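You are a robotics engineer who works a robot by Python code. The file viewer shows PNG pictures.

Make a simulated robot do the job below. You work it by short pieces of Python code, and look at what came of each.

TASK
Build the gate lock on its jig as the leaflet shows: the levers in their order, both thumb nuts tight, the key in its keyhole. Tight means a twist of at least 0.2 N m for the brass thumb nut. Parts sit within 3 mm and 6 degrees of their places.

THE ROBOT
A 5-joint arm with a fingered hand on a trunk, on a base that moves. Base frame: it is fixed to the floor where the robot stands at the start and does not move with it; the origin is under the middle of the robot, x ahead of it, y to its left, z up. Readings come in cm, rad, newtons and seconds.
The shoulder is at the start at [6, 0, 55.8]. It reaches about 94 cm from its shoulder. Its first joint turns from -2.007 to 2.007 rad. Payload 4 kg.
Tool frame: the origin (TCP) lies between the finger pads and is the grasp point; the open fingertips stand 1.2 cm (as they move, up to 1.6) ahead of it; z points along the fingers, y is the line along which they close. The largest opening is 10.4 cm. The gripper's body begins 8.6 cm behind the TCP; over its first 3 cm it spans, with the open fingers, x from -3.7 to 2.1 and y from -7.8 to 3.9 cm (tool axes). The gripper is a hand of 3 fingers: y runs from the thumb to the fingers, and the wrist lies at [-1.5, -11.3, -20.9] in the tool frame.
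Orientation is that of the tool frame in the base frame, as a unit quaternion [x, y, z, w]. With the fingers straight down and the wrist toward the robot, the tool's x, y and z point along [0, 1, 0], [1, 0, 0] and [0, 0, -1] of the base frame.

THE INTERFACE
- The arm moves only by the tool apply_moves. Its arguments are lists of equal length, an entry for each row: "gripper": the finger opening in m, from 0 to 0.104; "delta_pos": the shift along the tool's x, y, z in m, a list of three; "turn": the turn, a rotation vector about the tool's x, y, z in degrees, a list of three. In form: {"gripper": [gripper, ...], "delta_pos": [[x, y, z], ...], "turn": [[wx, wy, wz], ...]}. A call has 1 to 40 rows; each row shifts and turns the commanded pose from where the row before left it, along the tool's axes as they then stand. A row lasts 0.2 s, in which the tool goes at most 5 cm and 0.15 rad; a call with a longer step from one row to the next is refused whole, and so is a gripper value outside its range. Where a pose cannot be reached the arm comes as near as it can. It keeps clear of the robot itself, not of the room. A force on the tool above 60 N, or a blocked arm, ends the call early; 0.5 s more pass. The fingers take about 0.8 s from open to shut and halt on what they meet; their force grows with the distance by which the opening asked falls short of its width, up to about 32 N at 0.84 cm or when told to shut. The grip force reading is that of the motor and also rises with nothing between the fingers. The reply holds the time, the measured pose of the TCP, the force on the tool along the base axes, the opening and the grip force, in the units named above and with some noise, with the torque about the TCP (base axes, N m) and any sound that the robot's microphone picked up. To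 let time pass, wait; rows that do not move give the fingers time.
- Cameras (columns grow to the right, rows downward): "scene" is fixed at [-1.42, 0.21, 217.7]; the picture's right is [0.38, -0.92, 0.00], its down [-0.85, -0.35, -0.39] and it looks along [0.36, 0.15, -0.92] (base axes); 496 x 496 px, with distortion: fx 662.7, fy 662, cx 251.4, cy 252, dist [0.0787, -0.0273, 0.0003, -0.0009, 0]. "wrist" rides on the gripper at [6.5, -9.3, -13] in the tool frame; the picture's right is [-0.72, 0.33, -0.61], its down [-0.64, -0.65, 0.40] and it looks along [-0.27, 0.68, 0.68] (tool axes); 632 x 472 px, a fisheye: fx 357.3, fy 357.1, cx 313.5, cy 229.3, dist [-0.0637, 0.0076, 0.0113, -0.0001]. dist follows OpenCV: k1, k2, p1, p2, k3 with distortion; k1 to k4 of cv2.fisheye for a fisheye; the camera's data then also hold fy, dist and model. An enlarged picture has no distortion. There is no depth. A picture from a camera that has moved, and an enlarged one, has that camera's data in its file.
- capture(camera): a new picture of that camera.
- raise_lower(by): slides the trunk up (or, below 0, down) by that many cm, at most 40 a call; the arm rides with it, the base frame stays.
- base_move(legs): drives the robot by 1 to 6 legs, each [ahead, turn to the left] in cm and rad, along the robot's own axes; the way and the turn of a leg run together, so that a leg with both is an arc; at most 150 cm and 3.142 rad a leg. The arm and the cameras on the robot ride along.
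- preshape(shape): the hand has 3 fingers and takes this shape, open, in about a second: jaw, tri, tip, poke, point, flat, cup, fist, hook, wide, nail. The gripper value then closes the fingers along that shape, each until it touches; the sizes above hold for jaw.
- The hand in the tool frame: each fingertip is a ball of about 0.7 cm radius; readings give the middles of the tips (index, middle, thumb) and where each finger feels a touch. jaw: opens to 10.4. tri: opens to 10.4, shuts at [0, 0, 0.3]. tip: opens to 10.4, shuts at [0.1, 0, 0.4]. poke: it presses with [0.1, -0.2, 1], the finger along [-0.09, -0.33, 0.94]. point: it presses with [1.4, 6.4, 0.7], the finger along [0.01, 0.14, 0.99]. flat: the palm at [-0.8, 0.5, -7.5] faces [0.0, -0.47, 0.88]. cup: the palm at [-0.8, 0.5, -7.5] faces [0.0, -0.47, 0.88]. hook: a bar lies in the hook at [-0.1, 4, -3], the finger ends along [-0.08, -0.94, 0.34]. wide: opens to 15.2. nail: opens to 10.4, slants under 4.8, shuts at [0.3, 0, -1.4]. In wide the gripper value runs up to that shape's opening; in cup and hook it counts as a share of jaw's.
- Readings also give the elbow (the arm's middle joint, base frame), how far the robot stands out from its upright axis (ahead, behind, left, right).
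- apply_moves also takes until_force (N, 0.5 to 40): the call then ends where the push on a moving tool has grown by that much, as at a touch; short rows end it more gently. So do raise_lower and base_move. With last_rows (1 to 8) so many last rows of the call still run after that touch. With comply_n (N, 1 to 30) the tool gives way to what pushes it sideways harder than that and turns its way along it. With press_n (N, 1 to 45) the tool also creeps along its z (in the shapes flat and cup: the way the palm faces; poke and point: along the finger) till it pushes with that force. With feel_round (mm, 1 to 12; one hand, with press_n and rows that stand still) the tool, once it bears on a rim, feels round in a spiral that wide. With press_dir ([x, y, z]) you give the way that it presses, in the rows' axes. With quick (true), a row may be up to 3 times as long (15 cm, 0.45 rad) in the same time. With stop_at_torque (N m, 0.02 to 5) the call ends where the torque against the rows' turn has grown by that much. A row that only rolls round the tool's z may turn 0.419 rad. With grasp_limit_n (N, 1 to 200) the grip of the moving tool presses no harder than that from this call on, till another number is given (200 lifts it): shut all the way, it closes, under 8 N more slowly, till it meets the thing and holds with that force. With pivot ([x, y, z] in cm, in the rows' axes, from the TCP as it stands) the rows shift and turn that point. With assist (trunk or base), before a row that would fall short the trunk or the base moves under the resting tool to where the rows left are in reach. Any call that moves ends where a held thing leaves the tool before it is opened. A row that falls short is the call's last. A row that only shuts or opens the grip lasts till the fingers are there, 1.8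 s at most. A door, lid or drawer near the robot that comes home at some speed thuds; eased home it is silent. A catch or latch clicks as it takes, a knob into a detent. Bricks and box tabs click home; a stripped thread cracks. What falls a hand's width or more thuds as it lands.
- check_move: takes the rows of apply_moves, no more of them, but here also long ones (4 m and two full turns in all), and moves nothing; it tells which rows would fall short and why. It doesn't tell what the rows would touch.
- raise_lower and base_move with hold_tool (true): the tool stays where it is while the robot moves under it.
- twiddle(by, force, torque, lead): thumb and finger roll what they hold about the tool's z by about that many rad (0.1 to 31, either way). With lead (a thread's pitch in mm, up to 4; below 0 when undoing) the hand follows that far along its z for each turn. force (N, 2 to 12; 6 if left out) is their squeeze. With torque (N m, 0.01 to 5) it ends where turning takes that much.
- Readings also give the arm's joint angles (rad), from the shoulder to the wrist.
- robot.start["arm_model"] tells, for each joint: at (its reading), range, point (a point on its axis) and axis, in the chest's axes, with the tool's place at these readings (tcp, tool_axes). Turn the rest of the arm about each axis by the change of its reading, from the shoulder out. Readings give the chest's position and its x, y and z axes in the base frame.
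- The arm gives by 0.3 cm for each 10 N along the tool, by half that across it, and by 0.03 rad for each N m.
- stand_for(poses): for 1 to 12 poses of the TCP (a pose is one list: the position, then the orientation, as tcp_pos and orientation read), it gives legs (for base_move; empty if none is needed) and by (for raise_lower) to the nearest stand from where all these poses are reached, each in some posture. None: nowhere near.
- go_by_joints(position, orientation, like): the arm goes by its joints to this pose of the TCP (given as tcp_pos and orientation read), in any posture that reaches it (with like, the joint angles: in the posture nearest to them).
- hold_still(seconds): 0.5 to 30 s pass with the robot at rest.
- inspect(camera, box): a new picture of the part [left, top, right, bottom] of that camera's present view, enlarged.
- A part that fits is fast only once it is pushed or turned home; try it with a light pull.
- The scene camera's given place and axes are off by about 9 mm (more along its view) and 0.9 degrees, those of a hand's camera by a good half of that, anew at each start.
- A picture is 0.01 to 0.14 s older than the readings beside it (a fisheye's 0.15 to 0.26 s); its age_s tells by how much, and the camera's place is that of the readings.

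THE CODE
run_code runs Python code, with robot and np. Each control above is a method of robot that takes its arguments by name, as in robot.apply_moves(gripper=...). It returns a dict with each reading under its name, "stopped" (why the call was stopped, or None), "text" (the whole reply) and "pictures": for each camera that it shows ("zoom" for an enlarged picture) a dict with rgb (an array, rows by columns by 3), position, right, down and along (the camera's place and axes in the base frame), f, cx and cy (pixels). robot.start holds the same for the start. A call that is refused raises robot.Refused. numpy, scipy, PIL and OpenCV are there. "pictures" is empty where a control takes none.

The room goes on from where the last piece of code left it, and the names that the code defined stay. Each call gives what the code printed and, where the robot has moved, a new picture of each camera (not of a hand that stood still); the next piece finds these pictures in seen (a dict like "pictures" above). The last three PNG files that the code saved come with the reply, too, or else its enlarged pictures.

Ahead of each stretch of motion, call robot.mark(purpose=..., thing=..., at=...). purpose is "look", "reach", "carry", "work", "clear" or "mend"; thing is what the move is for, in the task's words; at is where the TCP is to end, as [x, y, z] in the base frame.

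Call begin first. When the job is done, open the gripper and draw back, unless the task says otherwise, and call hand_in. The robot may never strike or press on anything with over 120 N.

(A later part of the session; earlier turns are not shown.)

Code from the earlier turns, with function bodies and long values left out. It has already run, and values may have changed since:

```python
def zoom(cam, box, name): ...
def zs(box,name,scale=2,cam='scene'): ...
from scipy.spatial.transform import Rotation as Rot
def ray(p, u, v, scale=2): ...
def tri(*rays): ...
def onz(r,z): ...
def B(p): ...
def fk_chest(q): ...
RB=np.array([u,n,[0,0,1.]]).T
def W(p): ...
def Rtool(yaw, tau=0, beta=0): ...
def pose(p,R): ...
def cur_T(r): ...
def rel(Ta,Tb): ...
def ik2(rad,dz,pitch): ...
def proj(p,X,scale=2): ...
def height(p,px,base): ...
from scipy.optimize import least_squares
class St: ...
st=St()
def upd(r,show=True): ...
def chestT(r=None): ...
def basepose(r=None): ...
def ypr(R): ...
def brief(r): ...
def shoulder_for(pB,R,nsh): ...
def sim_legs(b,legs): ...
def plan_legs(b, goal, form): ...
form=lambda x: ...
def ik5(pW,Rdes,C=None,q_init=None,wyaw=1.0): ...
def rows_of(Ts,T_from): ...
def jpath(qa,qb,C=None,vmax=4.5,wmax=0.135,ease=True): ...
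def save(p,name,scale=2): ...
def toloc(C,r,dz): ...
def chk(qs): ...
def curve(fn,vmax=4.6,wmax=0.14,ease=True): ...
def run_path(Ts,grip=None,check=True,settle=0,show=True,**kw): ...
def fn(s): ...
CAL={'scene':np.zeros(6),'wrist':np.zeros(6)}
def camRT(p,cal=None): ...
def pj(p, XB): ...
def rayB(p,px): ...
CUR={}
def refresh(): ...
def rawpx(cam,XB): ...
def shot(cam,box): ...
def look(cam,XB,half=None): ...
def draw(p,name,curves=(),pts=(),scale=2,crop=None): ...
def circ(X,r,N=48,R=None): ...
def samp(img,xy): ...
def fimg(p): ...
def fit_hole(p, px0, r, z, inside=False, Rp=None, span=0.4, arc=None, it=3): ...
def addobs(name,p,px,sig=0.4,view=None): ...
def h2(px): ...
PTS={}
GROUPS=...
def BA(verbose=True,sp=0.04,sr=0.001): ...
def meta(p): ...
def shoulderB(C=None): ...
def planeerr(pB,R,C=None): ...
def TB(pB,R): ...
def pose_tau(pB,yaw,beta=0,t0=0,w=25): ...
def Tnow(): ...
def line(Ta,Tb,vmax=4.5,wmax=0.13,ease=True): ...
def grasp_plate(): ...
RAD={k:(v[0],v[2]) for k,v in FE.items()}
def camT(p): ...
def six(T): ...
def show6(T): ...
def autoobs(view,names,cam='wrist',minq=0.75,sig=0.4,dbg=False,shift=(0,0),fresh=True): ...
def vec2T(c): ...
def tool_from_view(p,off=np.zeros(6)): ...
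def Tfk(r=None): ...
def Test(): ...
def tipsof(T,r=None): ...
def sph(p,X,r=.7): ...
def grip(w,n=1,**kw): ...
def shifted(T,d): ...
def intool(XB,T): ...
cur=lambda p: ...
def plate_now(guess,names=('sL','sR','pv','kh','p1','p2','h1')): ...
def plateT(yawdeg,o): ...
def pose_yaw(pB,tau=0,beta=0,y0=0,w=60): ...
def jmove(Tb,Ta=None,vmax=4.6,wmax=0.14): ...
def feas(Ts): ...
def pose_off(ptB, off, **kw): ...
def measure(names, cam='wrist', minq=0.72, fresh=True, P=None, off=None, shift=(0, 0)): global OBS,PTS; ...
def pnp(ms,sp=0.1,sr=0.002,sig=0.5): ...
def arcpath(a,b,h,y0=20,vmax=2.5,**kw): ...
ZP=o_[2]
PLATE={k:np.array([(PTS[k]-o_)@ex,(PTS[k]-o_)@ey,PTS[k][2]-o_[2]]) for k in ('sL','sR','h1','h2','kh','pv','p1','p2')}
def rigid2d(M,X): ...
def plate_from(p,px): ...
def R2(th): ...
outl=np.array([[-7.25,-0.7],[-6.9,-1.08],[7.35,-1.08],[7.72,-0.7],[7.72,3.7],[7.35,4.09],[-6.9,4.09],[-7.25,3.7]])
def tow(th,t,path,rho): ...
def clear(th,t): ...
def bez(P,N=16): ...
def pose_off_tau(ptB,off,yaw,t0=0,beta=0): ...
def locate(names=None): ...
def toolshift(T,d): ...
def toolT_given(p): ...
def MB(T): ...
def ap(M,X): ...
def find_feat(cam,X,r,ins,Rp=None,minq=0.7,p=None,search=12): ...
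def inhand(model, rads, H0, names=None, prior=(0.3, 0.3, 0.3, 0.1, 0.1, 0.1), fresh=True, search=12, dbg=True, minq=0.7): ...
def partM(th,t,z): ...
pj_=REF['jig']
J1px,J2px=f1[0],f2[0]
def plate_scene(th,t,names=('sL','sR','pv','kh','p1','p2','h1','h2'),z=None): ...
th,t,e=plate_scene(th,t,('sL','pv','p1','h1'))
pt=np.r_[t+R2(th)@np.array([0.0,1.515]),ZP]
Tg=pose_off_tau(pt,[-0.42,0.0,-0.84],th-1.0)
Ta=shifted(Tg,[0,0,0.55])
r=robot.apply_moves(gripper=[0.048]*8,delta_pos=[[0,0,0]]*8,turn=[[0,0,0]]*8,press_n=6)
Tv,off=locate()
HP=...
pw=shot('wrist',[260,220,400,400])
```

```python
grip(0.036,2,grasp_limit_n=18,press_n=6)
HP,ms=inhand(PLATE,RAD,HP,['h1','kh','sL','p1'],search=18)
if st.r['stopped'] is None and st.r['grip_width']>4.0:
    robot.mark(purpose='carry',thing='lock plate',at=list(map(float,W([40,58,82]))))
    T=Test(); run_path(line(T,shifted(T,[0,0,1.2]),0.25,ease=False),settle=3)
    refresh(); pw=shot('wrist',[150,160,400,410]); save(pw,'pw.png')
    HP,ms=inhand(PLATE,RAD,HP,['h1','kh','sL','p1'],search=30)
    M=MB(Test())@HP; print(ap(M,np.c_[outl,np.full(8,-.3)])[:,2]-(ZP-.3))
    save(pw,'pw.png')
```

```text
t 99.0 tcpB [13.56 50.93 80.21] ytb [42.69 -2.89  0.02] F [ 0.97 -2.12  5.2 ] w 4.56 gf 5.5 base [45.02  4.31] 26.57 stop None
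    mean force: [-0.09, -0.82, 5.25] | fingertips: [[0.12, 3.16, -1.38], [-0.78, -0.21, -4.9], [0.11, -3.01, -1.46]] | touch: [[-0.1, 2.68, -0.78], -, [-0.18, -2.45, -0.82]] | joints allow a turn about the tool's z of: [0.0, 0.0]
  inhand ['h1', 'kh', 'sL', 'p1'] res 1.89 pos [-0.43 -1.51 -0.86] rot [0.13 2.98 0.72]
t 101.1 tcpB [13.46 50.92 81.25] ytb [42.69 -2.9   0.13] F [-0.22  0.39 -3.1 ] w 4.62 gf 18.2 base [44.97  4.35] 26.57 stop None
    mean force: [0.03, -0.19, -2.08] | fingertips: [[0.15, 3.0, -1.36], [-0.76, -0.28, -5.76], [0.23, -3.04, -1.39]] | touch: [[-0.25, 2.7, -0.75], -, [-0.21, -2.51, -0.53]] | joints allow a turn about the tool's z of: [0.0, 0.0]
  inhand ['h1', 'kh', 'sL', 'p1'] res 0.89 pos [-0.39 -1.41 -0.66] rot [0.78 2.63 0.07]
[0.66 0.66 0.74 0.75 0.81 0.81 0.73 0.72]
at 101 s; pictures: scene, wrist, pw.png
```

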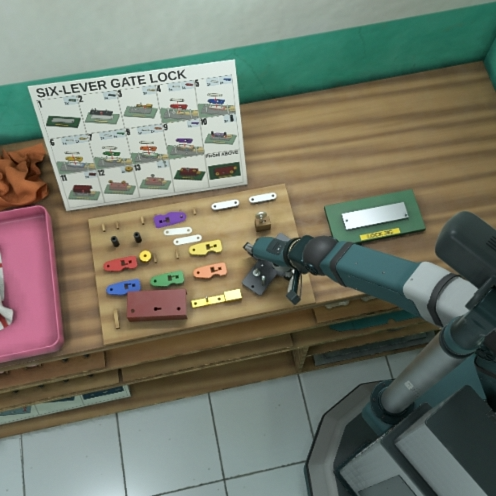

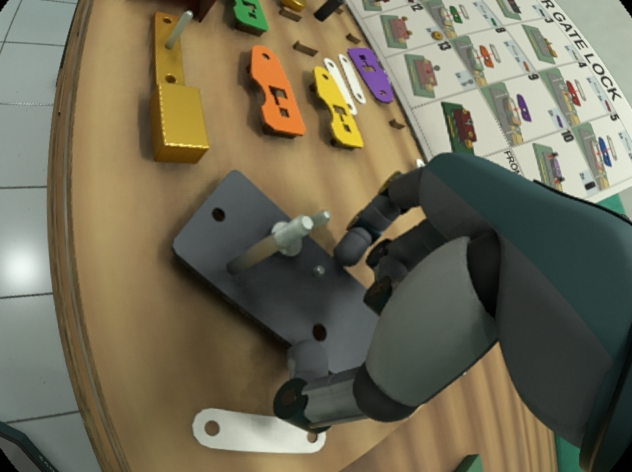

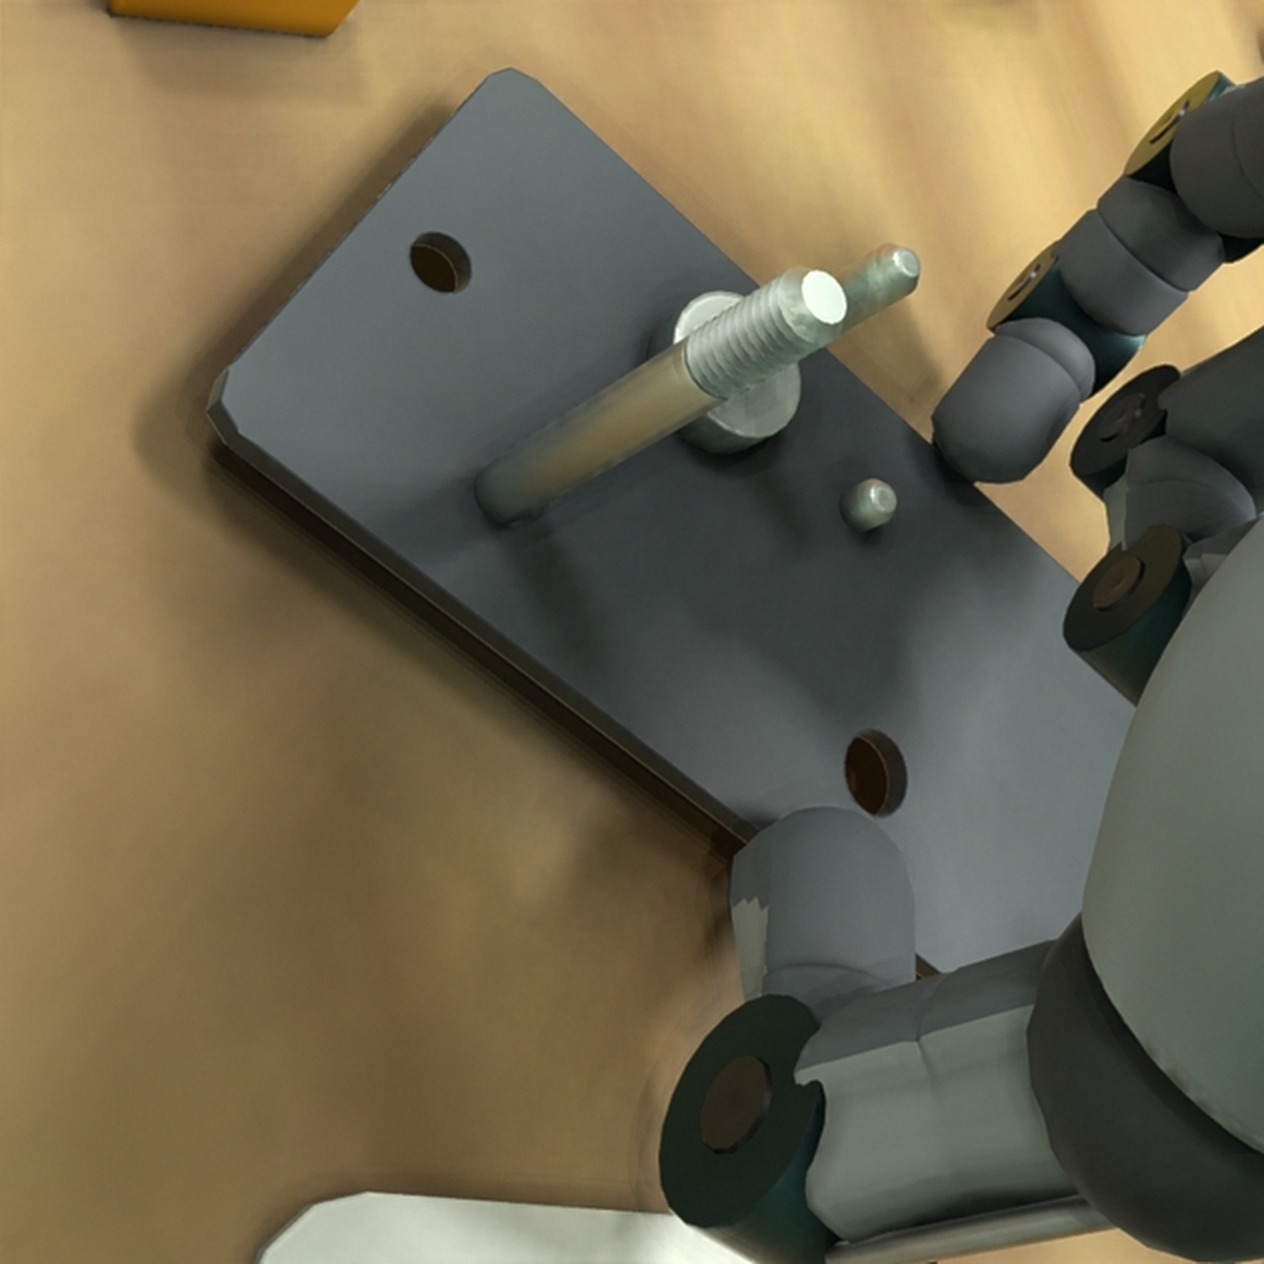

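```python
T=Test(); c0=B(T[:3,3]); T1=pose_yaw(c0+[1.5,-1.9,1.9],tau=-2.6,y0=42)
run_path(feas(line(T,T1,0.5)),settle=3)
H1,ms=inhand(PLATE,RAD,HP,['h1','kh','sL','p1'],search=24)
assert st.r['stopped'] is None and abs(H1[2,3]-HP[2,3])<0.05 and Rot.from_matrix(H1[:3,:3].T@HP[:3,:3]).magnitude()<0.05
HP=H1
ZJ=82.4; J1=onz(rayB(pj_,J1px),ZJ); J2=onz(rayB(pj_,J2px),ZJ)
thJ,tJ,e=rigid2d(PLATE,{'h1':J1,'h2':J2}); print('jig',thJ,tJ,e)
def toolfor(Mpart,H):   # bench-frame part pose -> base-frame tool pose
    Mt=Mpart@np.linalg.inv(H); return TB(Mt[:3,3],RB@Mt[:3,:3])
Tg=toolfor(partM(thJ,tJ,82.0),HP); print(show6(Tg))
b=basepose(); ush=shoulder_for(B(Tg[:3,3]),Tg[:3,:3],b[1])[0]; print(ush,b)
legs=[[0,float(-b[2])],[float(ush-6-b[0]),0]]; print(legs)
upd(robot.base_move(legs=legs))
H1,ms=inhand(PLATE,RAD,HP,['h1','kh','sL','p1'],search=24)
draw(CUR['scene'],'x.png',scale=1);
```

```text
t 103.4 tcpB [15.12 49.16 83.21] ytb [42.47 -2.76 -0.09] F [-0.82  0.57 -2.2 ] w 4.62 gf 17.8 base [44.97  4.35] 26.57 stop None
    mean force: [-0.08, -0.18, -2.31] | fingertips: [[0.15, 3.0, -1.36], [-0.81, -0.31, -5.81], [0.1, -3.0, -1.35]] | touch: [[-0.31, 2.7, -0.74], -, [-0.23, -2.47, -0.5]] | joints allow a turn about the tool's z of: [0.0, 0.0]
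  inhand ['h1', 'kh', 'sL', 'p1'] res 1.41 pos [-0.38 -1.42 -0.65] rot [0.97 2.46 0.07]
jig 0.28536641885791575 [39.52 56.62] 0.029162427436070004
[39.16 58.02 81.31  0.21 -2.46  0.97]
37.50081933353574 [44.97  4.35  0.46]
[[0, -0.46372974780591747], [-13.471096052634884, 0]]
t 105.9 tcpB [24.79 57.84 83.13] ytb [15.79 -2.9  -0.07] F [ 0.07  0.8  -1.9 ] w 4.62 gf 18.2 base [31.24  4.36] -0.13 stop None
    fingertips: [[0.15, 3.0, -1.36], [-0.81, -0.31, -5.81], [0.1, -3.0, -1.35]] | touch: [[-0.43, 2.77, -0.73], -, [-0.14, -2.47, -0.54]]
  inhand ['h1', 'kh', 'sL', 'p1'] res 0.96 pos [-0.38 -1.41 -0.66] rot [0.99 2.32 0.09]
at 106 s; pictures: scene, wrist, x.png
```

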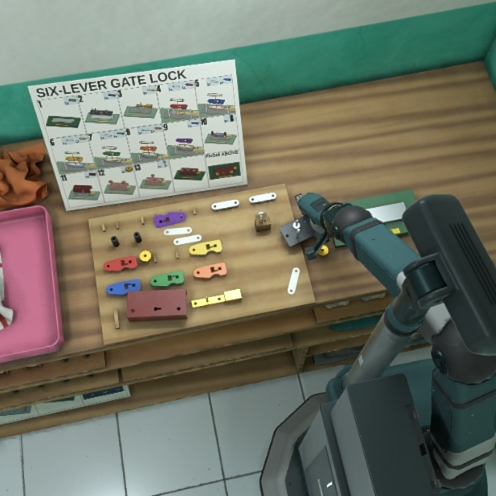

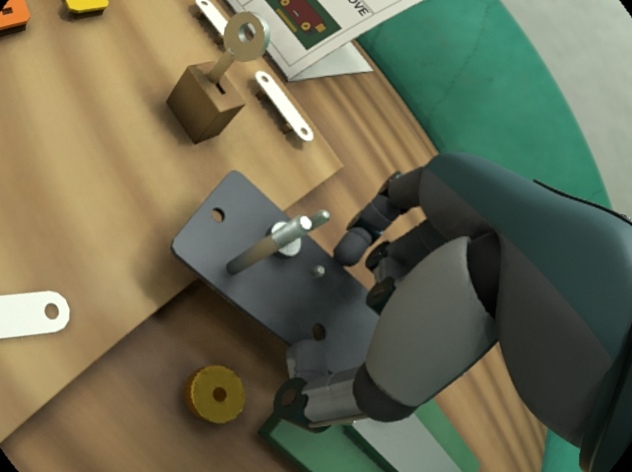

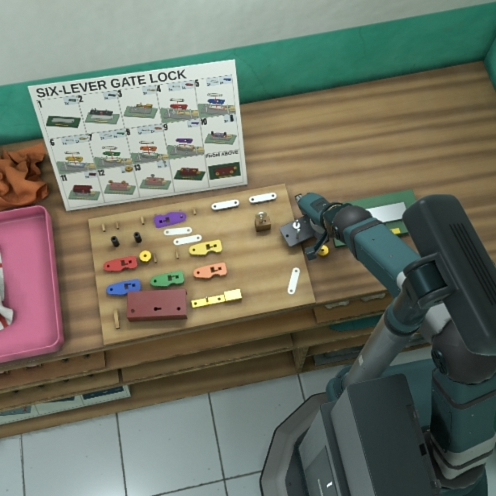

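```python
HP=H1
def place_pose(Mpart,H,anchor,wyaw=3.0,q_init=None):
    # feasible tool pose that puts the part's anchor point exactly, yaw favoured over tilt
    Td=toolfor(Mpart,H); aW=W(ap(Mpart,anchor)); aT=ap(H,anchor); p=Td[:3,3].copy(); q=q_init
    for i in range(3):
        q,T=ik5(p,Td[:3,:3],q_init=q,wyaw=wyaw); p=p+aW-ap(T,aT)
    return T
def report(M,Mgoal,model,names):
    print('  part rot',np.degrees(Rot.from_matrix(M[:3,:3]).as_euler('xyz')),'goal yaw',round(np.degrees(np.arctan2(Mgoal[1,0],Mgoal[0,0])),2),{k:(ap(M,model[k])-ap(Mgoal,model[k])).round(3).tolist() for k in names})
anch=(PLATE['h1']+PLATE['h2'])/2
Th=place_pose(partM(thJ,tJ,83.15),HP,anch); print(show6(Th))
T=Test(); Tm=shifted(Th,[0,0,0.5])
run_path(jmove(Tm,T,vmax=1.5)+[Th],settle=3)
HP,ms=inhand(PLATE,RAD,HP,['h1','kh','sL','p1'],search=12)
M=MB(Test())@HP; MJ=partM(thJ,tJ,ZJ); report(M,MJ,PLATE,['h1','h2'])
ph=look('scene',[38,58,83],45); draw(ph,'ph.png',[circ(ap(M,PLATE[k]),RAD[k][0]) for k in PLATE]+[circ([*J[:2],M[2,3]],.25) for J in (J1,J2)])
pw=shot('wrist',[100,100,420,420]); save(pw,'pw.png')
```

```text
[39.16 58.02 82.45  0.16 -2.73  1.02]
t 109.2 tcpB [39.39 58.15 82.77] ytb [ 0.26 -2.53  0.87] F [-2.06 -0.53  4.5 ] w 4.63 gf 18.1 base [31.53  4.43] -0.12 stop None
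    mean force: [-0.75, 1.69, 3.89] | fingertips: [[0.14, 3.12, -1.33], [-0.81, -0.31, -5.81], [0.09, -2.84, -1.42]] | touch: [[-0.33, 2.71, -0.73], -, [-0.13, -2.46, -0.62]] | joints allow a turn about the tool's z of: [0.0, 0.0]
  inhand ['h1', 'kh', 'sL', 'p1'] res 1.55 pos [-0.42 -1.32 -0.65] rot [-0.14  2.76  0.65]
  part rot [-1.05  0.15  0.97] goal yaw 0.29 {'h1': [0.222, 0.178, 0.956], 'h2': [0.237, 0.337, 0.946]}
at 109 s; pictures: scene, wrist, ph.png, pw.png
```

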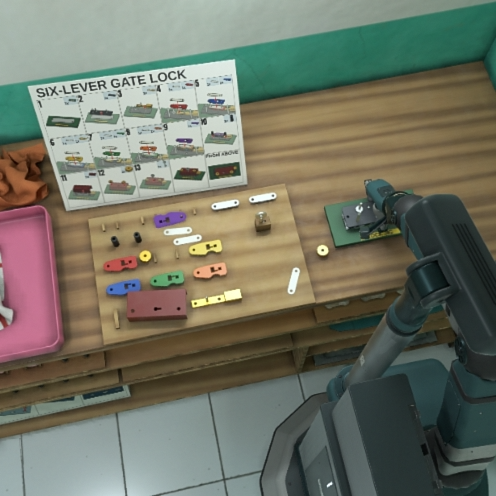

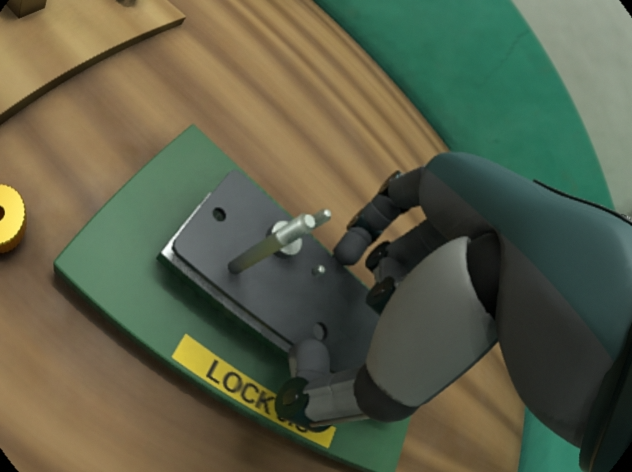

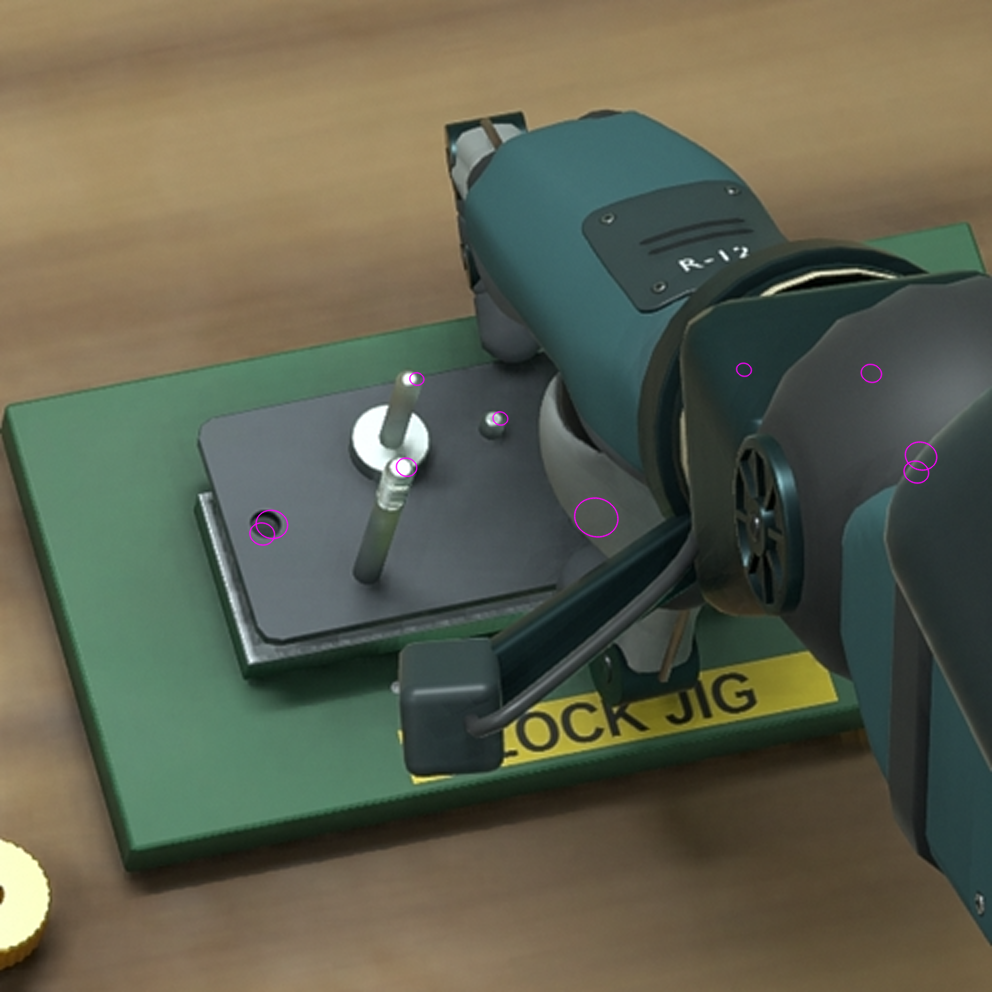

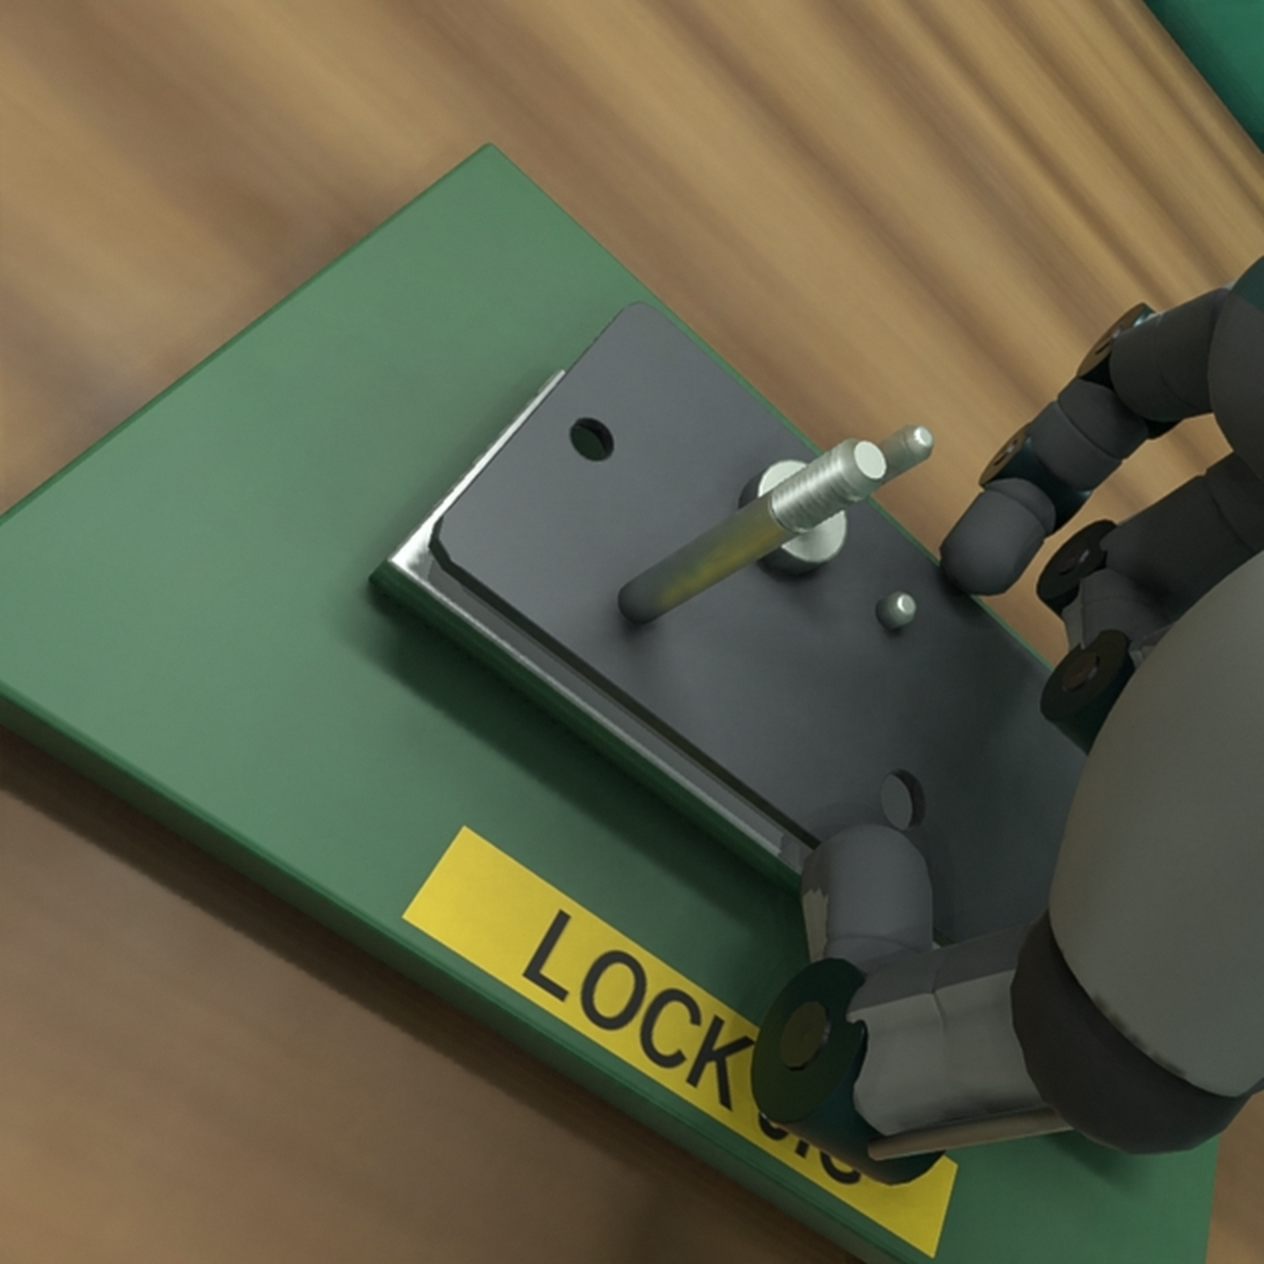

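```python
T=Test(); run_path([T,shifted(T,[0,0,.25]),shifted(T,[0,0,.5]),shifted(T,[0,0,.7])],settle=3)
HP,ms=inhand(PLATE,RAD,HP,['h1','kh','sL','p1'],search=18)
wj=shot('wrist',[40,100,360,420]); save(wj,'pw.png')
sj=shot('scene',[315,185,398,268]); save(sj,'ph.png')
```

```text
t 110.5 tcpB [39.34 58.01 83.16] ytb [ 0.36 -2.74  1.03] F [ 0.47  0.16 -2.6 ] w 4.64 gf 17.7 base [31.55  4.46] -0.14 stop None
    mean force: [-0.12, 0.03, -2.22] | fingertips: [[0.14, 3.12, -1.33], [-0.81, -0.31, -5.81], [0.11, -3.03, -1.44]] | touch: [[-0.24, 2.65, -0.72], -, [-0.28, -2.52, -0.63]] | joints allow a turn about the tool's z of: [0.0, 0.0]
  inhand ['h1', 'kh', 'sL'] res 0.0 pos [-0.42 -1.34 -0.64] rot [0.15 2.23 0.64]
at 111 s; pictures: scene, wrist, pw.png, ph.png
```

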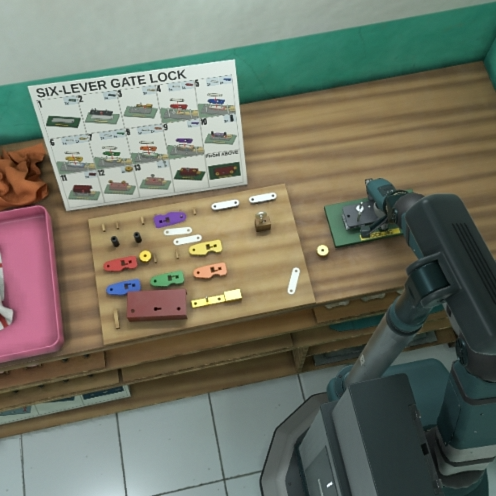

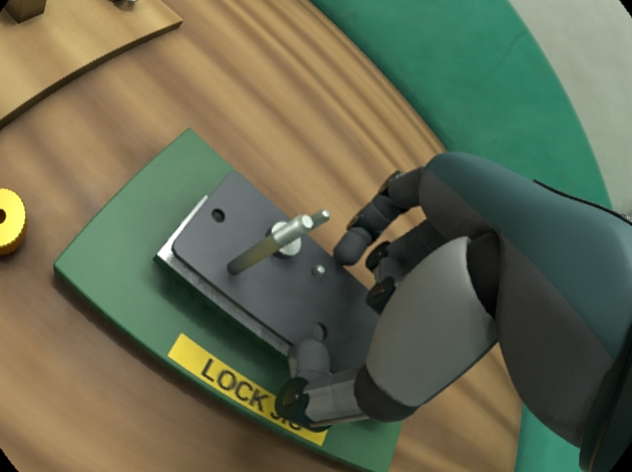

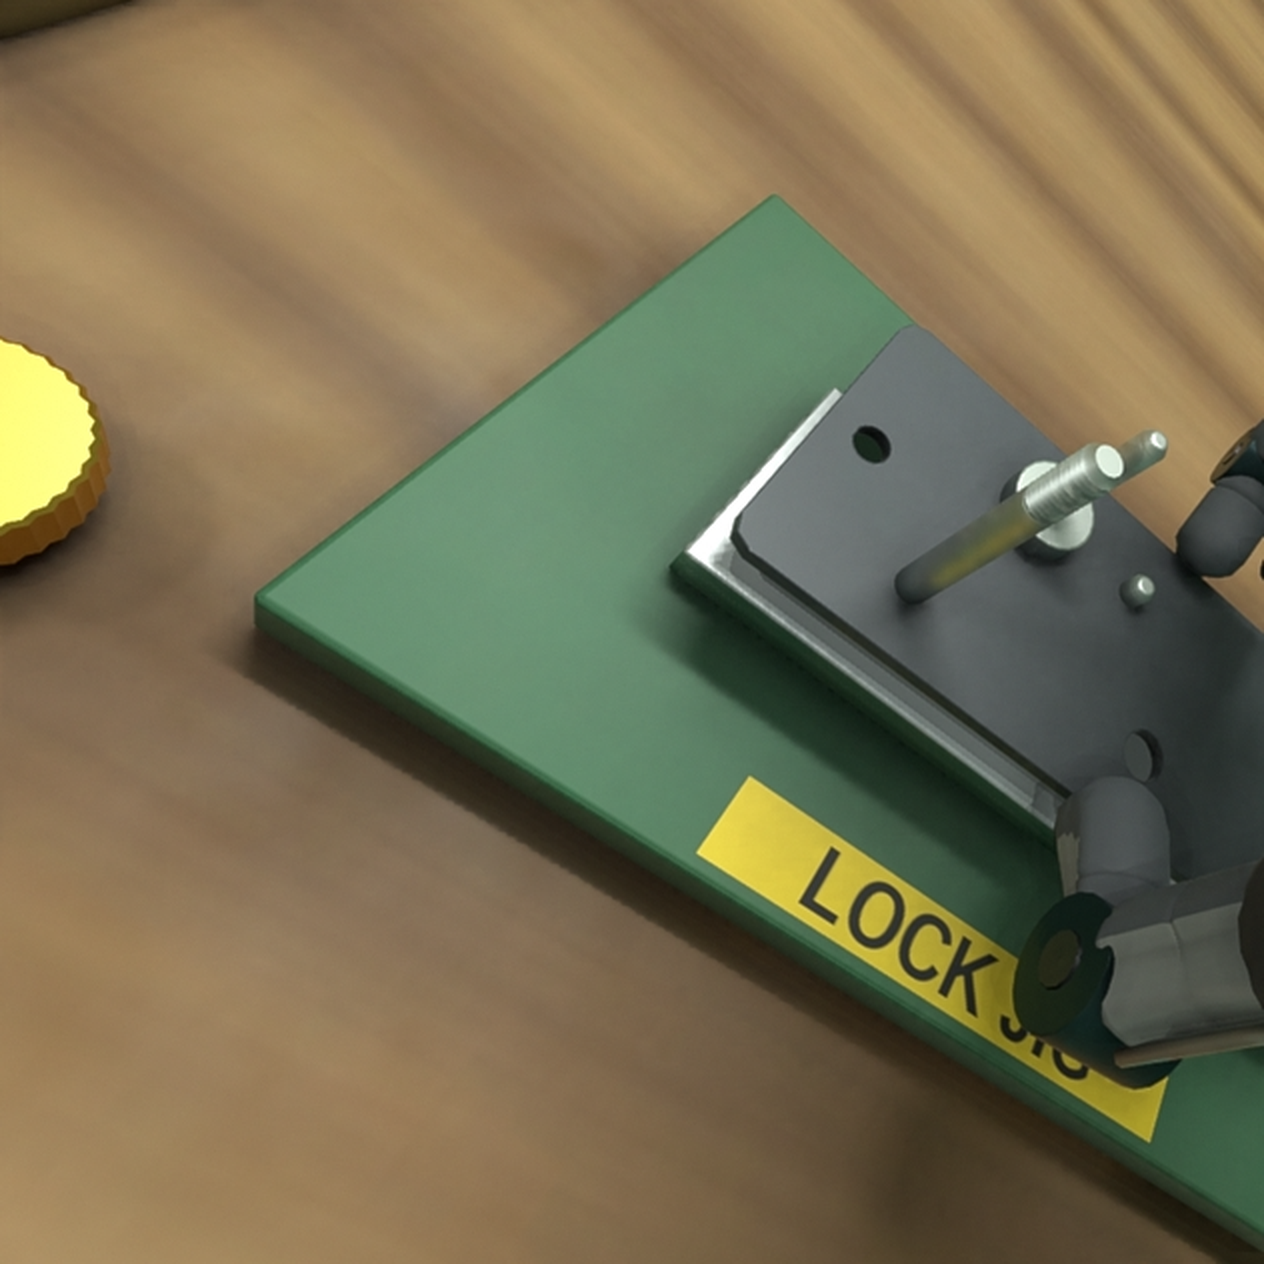

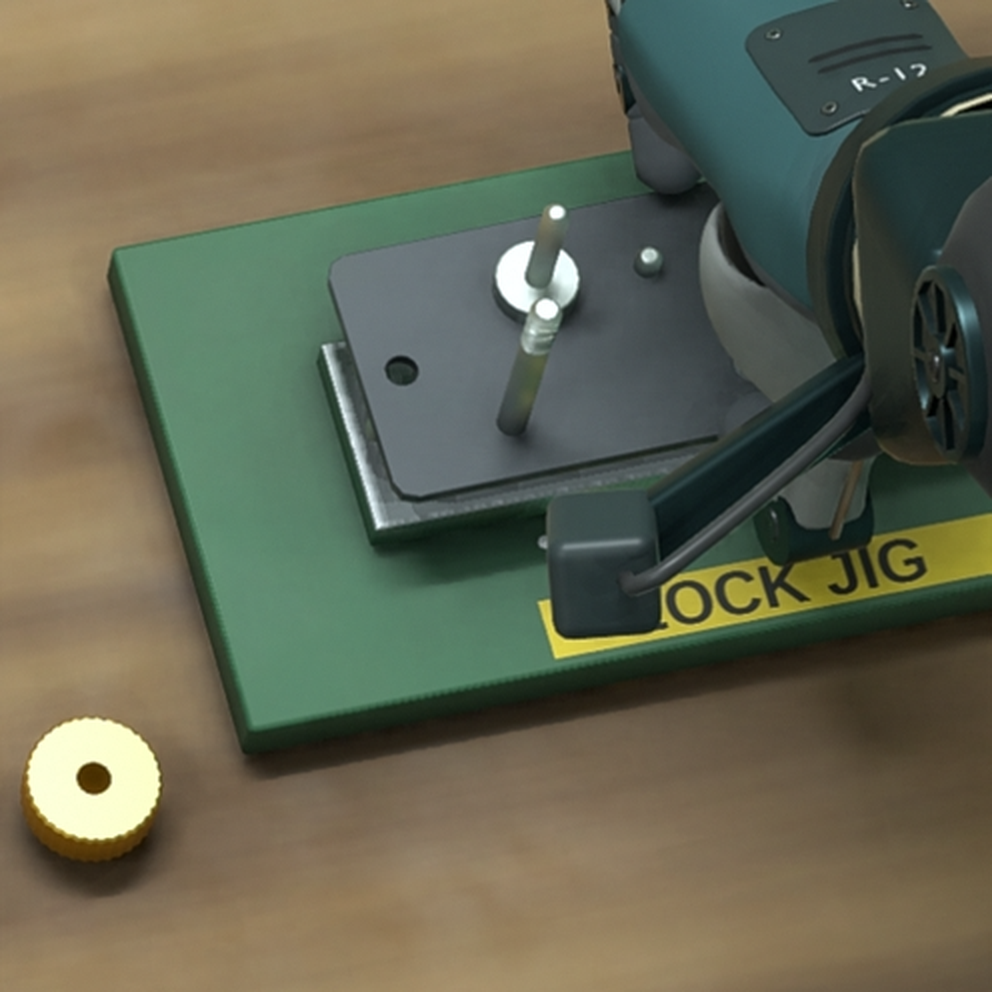

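```python
def edge_off(p,P0,P1,nrm,span=0.15,N=14,first=False):
    # offsets (cm, along nrm) of the strongest edge near the 3D segment
    img=fimg(p); s=np.linspace(0,1,N); t=np.linspace(-span,span,41)
    P3=(P0+(P1-P0)*s[:,None])[:,None,:]+t[None,:,None]*nrm
    c=samp(img,pj(p,P3.reshape(-1,3)).reshape(N,len(t),2)); g=np.linalg.norm(np.gradient(c,axis=1),axis=2); out=[]
    for gi in g:
        m=gi.max(); j=int(gi.argmax())
        if first:
            pk=[k for k in range(1,len(t)-1) if gi[k]>=gi[k-1] and gi[k]>gi[k+1] and gi[k]>0.35*m]
            if pk: j=pk[0]
        if m<0.4 or j in (0,len(t)-1): out.append(np.nan); continue
        lo=hi=j
        while lo>0 and gi[lo-1]>0.6*gi[j] and gi[lo-1]<=gi[lo]: lo-=1
        while hi<len(t)-1 and gi[hi+1]>0.6*gi[j] and gi[hi+1]<=gi[hi]: hi+=1
        w_=gi[lo:hi+1]-0.6*gi[j]+1e-6; out.append(t[lo:hi+1]@w_/w_.sum())
    return np.array(out)
def fit_corner(p,px0,z,d1,d2,L=(0.8,0.8),span=0.15,it=3):
    X=onz(rayB(p,px0),z); d1=np.array(d1,float); d2=np.array(d2,float)
    for i in range(it):
        sp=span if i==0 else min(span,0.1)
        a=edge_off(p,X+d1*0.15,X+d1*L[0],d2,sp); b=edge_off(p,X+d2*0.15,X+d2*L[1],d1,sp)
        if np.isfinite(a).sum()<8 or np.isfinite(b).sum()<8: return None
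        X=X+d2*np.nanmedian(a)+d1*np.nanmedian(b)
    return pj(p,X),max(np.nanmedian(np.abs(a-np.nanmedian(a))),np.nanmedian(np.abs(b-np.nanmedian(b))))
ux,uy=np.array([1.,0,0]),np.array([0,1.,0])
CORN={'lab1':(ux,-uy,(1.0,.9)),'lab2':(ux,uy,(1.0,.9)),'lab3':(-ux,uy,(1,.8)),'lab4':(-ux,-uy,(1,.8))}
for k,a_,b_ in (('lab1',(301,686),(750,776)),('lab2',(317,742),(696,853)),('lab3',(777,653),(1151,1142))):
    f1=fit_corner(pj_,h2(a_),81.2,*CORN[k]); f2=fit_corner(wj,h2(b_),81.2,*CORN[k]); print(k,f1[0]-h2(a_),f1[1],f2[0]-h2(b_),f2[1])
    addobs(k,pj_,f1[0],.3); addobs(k,wj,f2[0],.3,'v5'); PTS[k]=tri(rayB(pj_,f1[0]),rayB(wj,f2[0]))[0]
for k,a_,b_ in (('ped1',(86,429),(837,388)),('ped2',(139,612),(685,551))):
    addobs(k,pj_,h2(a_),.8); addobs(k,wj,h2(b_),.8,'v5'); PTS[k]=tri(rayB(pj_,h2(a_)),rayB(wj,h2(b_)))[0]
GROUPS+= [['lab1','lab2','lab3'],['ped1','ped2']]
M=MB(toolT_given(CUR['wrist']))@HP
for k,a_ in (('h1',(401,370)),('sL',(547,309)),('pv',(557,213))):
    X=ap(M,PLATE[k]); f1=fit_hole(sj,h2(a_),RAD[k][0],X[2],RAD[k][1]); f2=find_feat('wrist',X,*RAD[k],minq=.5)
    print(k,f1[1:],f2[2:] if f2 else None)
    if f2: addobs('t5'+k,sj,f1[0],.4); addobs('t5'+k,f2[0],f2[1],.6,'v5'); PTS['t5'+k]=X
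p=look('scene',[26,52,81.4]); f=fit_hole(sj,h2((93,777)),.33,81.4); PTS['nutR2']=onz(rayB(sj,f[0]),81.4); RAD['nutR2']=RAD['nutR']; addobs('nutR2',sj,f[0],.3)
sd=BA(sp=0.07,sr=0.002)
for k in ('lab1','lab2','lab3','ped1','ped2','t5h1','t5sL','h1','Aa'): print(k,PTS[k],sd[k])
```

```text
lab1 [-0.53 -0.63] 0.0019519197794660586 [-0.37 -0.53] 0.0026259986736513422
lab2 [-0.02  0.03] 0.0021208571222297652 [-0.38 -0.31] 0.002124679761802929
lab3 [ 0.04 -0.33] 0.002795357303936454 [-0.92  0.52] 0.005735771020330007
h1 (np.float64(0.31040289273494975), 0.0027103823151788664, 0.975) (array([0.5 , 0.54]), 1.0)
sL (np.float64(0.198802349724547), 0.004360569282092511, 1.0) (array([-0.02,  0.07]), 1.0)
pv (np.float64(0.13406070864689892), 0.003822013565527138, 0.95) (array([-1.82, -3.83]), 0.925)
scene [-0.2677  0.4231 -0.0185 -0.0035 -0.0021 -0.0056] +- [0.186  0.1941 0.2595 0.0015 0.0014 0.0017]
wrist [-0.2857 -0.479   0.7569 -0.0004  0.0012  0.0068] +- [0.042  0.0383 0.0899 0.0012 0.0016 0.0015]
cost 49.915889518908585 n 200 rms px 0.13047903003994718
v0 [-0.0183 -0.0005 -0.0052 -0.0004 -0.0005  0.001 ]
v1 [ 0.0182  0.0409  0.0094 -0.0006  0.0004 -0.0012]
v2 [-0.002  -0.1052  0.0659  0.0003  0.0004  0.0001]
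v3 [-0.0291  0.009   0.0355  0.0001  0.0003 -0.0003]
v4 [ 0.0829  0.1083 -0.1236 -0.0002  0.0007  0.0018]
v5 [ 0.0022 -0.0381  0.0105  0.0004 -0.     -0.0007]
worst [('Bb', 'v2', [-0.5, -0.3]), ('green', 'v2', [0.4, 0.3]), ('green', 'v4', [-0.2, -0.4]), ('Ca', 'v3', [-0.4, -0.1]), ('Bb', 'v3', [0.2, 0.3])]
lab1 [35.12 54.12 81.21] [0.05 0.08 0.12]
lab2 [35.12 52.91 81.21] [0.05 0.07 0.12]
lab3 [44.14 52.95 81.21] [0.07 0.08 0.12]
ped1 [32.33 59.79 82.04] [0.06 0.1  0.15]
ped2 [32.33 55.85 82.04] [0.05 0.09 0.15]
t5h1 [33.26 58.31 83.51] [0.05 0.08 0.12]
t5sL [34.95 56.88 88.22] [0.05 0.08 0.11]
h1 [12.01 45.27 81.13] [0.04 0.07 0.11]
Aa [-7.3  63.8  80.99] [0.07 0.11 0.11]
at 111 s; pictures: 631_zoom.png, 632_zoom.png, 633_zoom.png
```

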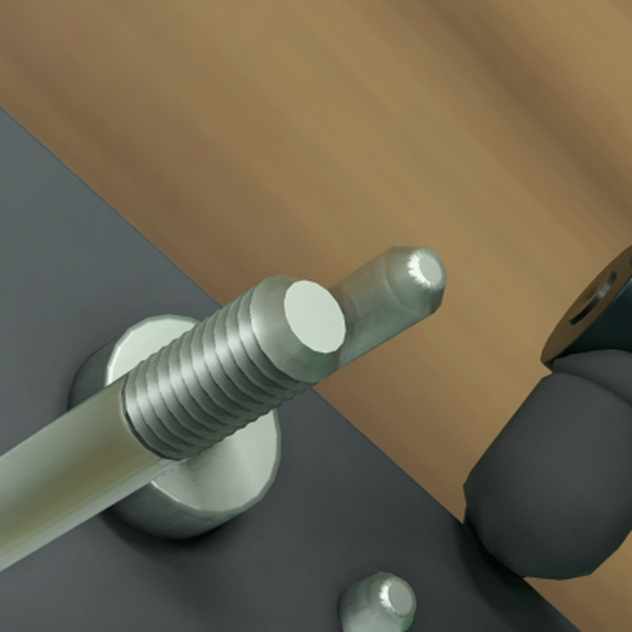

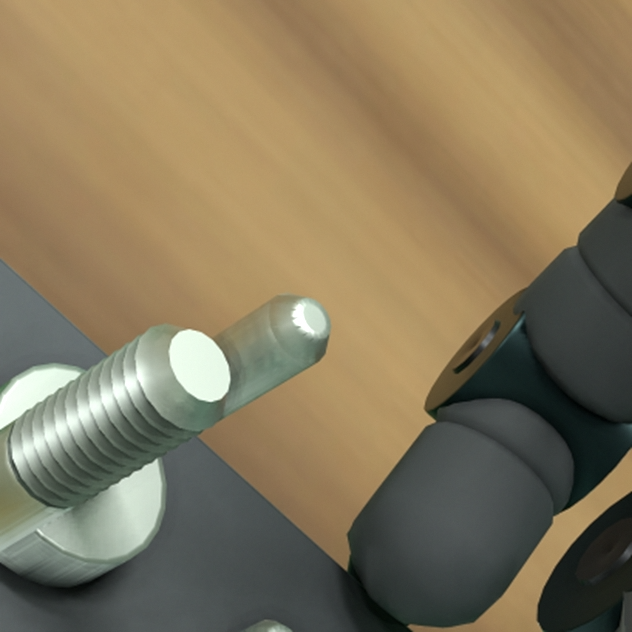

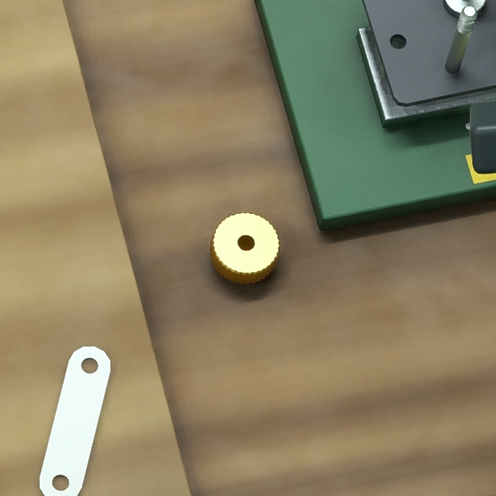

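```python
ZJ=82.85; J1=onz(rayB(pj_,J1px),ZJ); J2=onz(rayB(pj_,J2px),ZJ); print(J1,J2,np.linalg.norm(J1-J2))
# refresh the plate model after the calibration
ex=PTS['sR']-PTS['sL']; ex[2]=0; ex/=np.linalg.norm(ex); ey=np.array([-ex[1],ex[0],0]); o_=(PTS['sL']+PTS['sR'])/2; o_[2]=PTS['h1'][2]
PLATE={k:np.array([(PTS[k]-o_)@ex,(PTS[k]-o_)@ey,PTS[k][2]-o_[2]]) for k in ('sL','sR','h1','h2','kh','pv','p1','p2')}; print(PLATE)
thJ,tJ,e=rigid2d(PLATE,{'h1':J1,'h2':J2}); print('jig',thJ,tJ,e); MJ=partM(thJ,tJ,ZJ)
def measure_corners(names,cam='wrist'):
    out=[]
    for k in names:
        c=rawpx(cam,PTS[k]); w,h=(496,496) if cam=='scene' else (632,472)
        if not(15<c[0]<w-15 and 15<c[1]<h-15): continue
        p=look(cam,PTS[k]); f=fit_corner(p,pj(p,PTS[k]),PTS[k][2],*CORN[k],span=0.35,it=4)
        if f is not None and f[1]<0.008: out.append((k,meta(p),f[0]))
    return out
def joint_fit(model,rads,H0,wn,sn,stat_h=(),stat_c=('lab1','lab2','lab3'),prior=(.2,.2,.2,.05,.05,.05),extra=(),search=12,dbg=True):
    # part pose in the bench frame from both cameras, with the wrist view's own offset
    refresh(); Mt=MB(toolT_given(CUR['wrist'])); M=Mt@H0
    ws=[];ss=[]
    for k in wn:
        f=find_feat('wrist',ap(M,model[k]),*rads[k],Rp=M[:3,:3],search=search)
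        if f: ws.append((k,meta(f[0]),f[1]))
    for k in sn:
        f=find_feat('scene',ap(M,model[k]),*rads[k],Rp=M[:3,:3],search=12)
        if f: ss.append((k,meta(f[0]),f[1]))
    sts=measure_corners(stat_c)+(measure(stat_h,fresh=False) if stat_h else [])
    def pjo(p,X,off):
        R,o=camRT(p,CAL['wrist']+off); d=(W(X)-o)@R; return d[:2]/d[2]*p['f']+[p['cx'],p['cy']]
    def f(x):
        H=H0@vec2T(x[:6]); Mv=MB(tool_from_view(CUR['wrist'],x[6:]))@H
        e=[(pjo(p,ap(Mv,model[k]),x[6:])-px)/1.0 for k,p,px in ws]+[(pj(p,ap(Mv,model[k]))-px)/0.4 for k,p,px in ss]+[(pjo(p,PTS[k],x[6:])-px)/0.8 for k,p,px in sts]
        return np.r_[np.ravel(e),x[:6]/np.array(prior),x[6:]/np.r_[[.08]*3,[.002]*3]]
    s=least_squares(f,np.zeros(12),x_scale=np.r_[prior,[.08]*3,[.002]*3],loss='soft_l1',f_scale=2.5)
    H=H0@vec2T(s.x[:6]); Tv=tool_from_view(CUR['wrist'],s.x[6:])
    if dbg: print('  fit w',[m[0] for m in ws],'s',[m[0] for m in ss],'st',[m[0] for m in sts],'res',np.linalg.norm(s.fun[:-12].reshape(-1,2),axis=1).round(1),'\n  H',H[:3,3],np.degrees(Rot.from_matrix(np.diag([-1,1,-1])@H[:3,:3]).as_euler('xyz')),'tool',show6(Tv),'est',show6(Test()))
    return H,Tv,MB(Tv)@H
HP,Tv,M=joint_fit(PLATE,RAD,HP,['h1','kh','sL','p1','pv'],['h1','sL','pv','p1'])
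report(M,MJ,PLATE,['h1','h2'])
draw(CUR['scene'],'x.png',scale=1);
```

```text
[32.88 57.86 82.85] [46.3  56.53 82.85] 13.481348898511335
{'sL': array([-4.8 ,  0.  ,  4.61]), 'sR': array([ 4.8 , -0.  ,  4.61]), 'h1': array([-6.5,  1.5,  0. ]), 'h2': array([6.9, 0.1, 0. ]), 'kh': array([-0. ,  0.2,  0. ]), 'pv': array([-3.58,  2.6 ,  3.07]), 'p1': array([-1.39,  2.6 ,  0.45]), 'p2': array([3.81, 2.6 , 0.44])}
jig 0.2430768176355157 [39.39 56.4 ] 0.0063073511471998245
  fit w ['h1', 'kh', 'sL', 'pv'] s ['h1', 'sL', 'pv', 'p1'] st ['lab1', 'lab2', 'lab3'] res [1.3 1.7 0.7 2.8 0.9 0.8 1.4 1.  0.7 0.4 0.3] 
  H [-0.42 -1.32 -0.63] [0.12 2.21 0.75] tool [39.35 58.18 83.01  0.37 -2.57  1.07] est [39.36 58.08 83.1   0.4  -2.66  1.03]
  part rot [-0.98 -0.35  1.13] goal yaw 0.24 {'h1': [0.339, 0.378, 0.768], 'h2': [0.358, 0.585, 0.873]}
at 111 s; pictures: x.png
```

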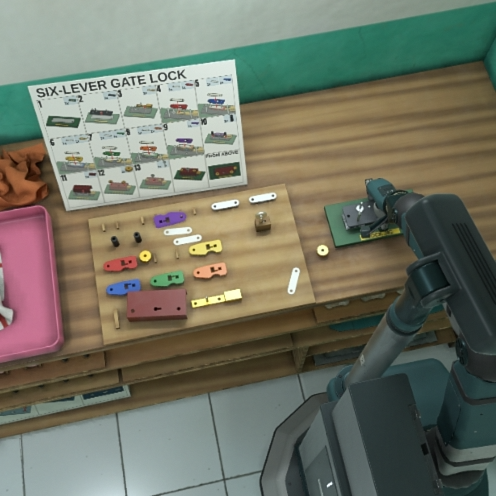

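```python
PLATE.update({'sL':np.array([-4.8,0,4.61]),'sR':np.array([4.8,0,4.61]),'h1':np.array([-6.5,1.5,0]),'h2':np.array([6.9,.1,0]),'kh':np.array([0,.2,0]),'pv':np.array([-3.6,2.6,3.07]),'p1':np.array([-1.4,2.6,.45]),'p2':np.array([3.8,2.6,.45])})
anch=(PLATE['h1']+PLATE['h2'])/2
def servo(Tv,Tgoal,step=0.35,settle=3,**kw):
    # move by the seen error; orientation taken between feasible poses
    q,Ta=ik5(Tv[:3,3],Tv[:3,:3],wyaw=1.0); Ta[:3,3]=Tv[:3,3]
    return run_path(line(Ta,Tgoal,step,0.03,ease=False),settle=settle,check=False,**kw)
Th=place_pose(partM(thJ,tJ,ZJ+0.55),HP,anch); print(show6(Th))
servo(Tv,Th)
HP,Tv,M=joint_fit(PLATE,RAD,HP,['h1','kh','sL','p1','pv'],['h1','sL','pv','p1'])
report(M,MJ,PLATE,['h1','h2'])
draw(CUR['scene'],'x.png',scale=1);
```

```text
[39.   57.71 82.75 -0.48 -1.88  0.08]
t 111.6 tcpB [38.82 57.62 82.87] ytb [-0.65 -1.75  0.11] F [ 0.56  0.1  -3.5 ] w 4.64 gf 18.2 base [31.55  4.46] -0.13 stop None
    mean force: [-0.18, -0.25, -1.97] | fingertips: [[0.14, 3.12, -1.33], [-0.81, -0.31, -5.81], [0.11, -3.03, -1.44]] | touch: [[-0.32, 2.69, -0.67], -, [-0.36, -2.52, -0.59]] | joints allow a turn about the tool's z of: [0.0, 0.0]
  fit w ['h1', 'kh', 'sL', 'p1', 'pv'] s ['h1', 'sL', 'pv', 'p1'] st ['lab1', 'lab2', 'lab3'] res [1.7 0.5 0.1 0.9 0.9 0.6 0.4 0.3 0.9 1.  0.5 0.3] 
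  H [-0.42 -1.33 -0.64] [0.1  2.38 0.81] tool [38.96 57.69 82.74 -0.6  -1.78 -0.06] est [38.95 57.56 82.84 -0.7  -1.76 -0.  ]
  part rot [0.13 0.6  0.21] goal yaw 0.24 {'h1': [-0.048, -0.037, 0.614], 'h2': [-0.049, -0.044, 0.47]}
at 112 s; pictures: scene, wrist, x.png
```

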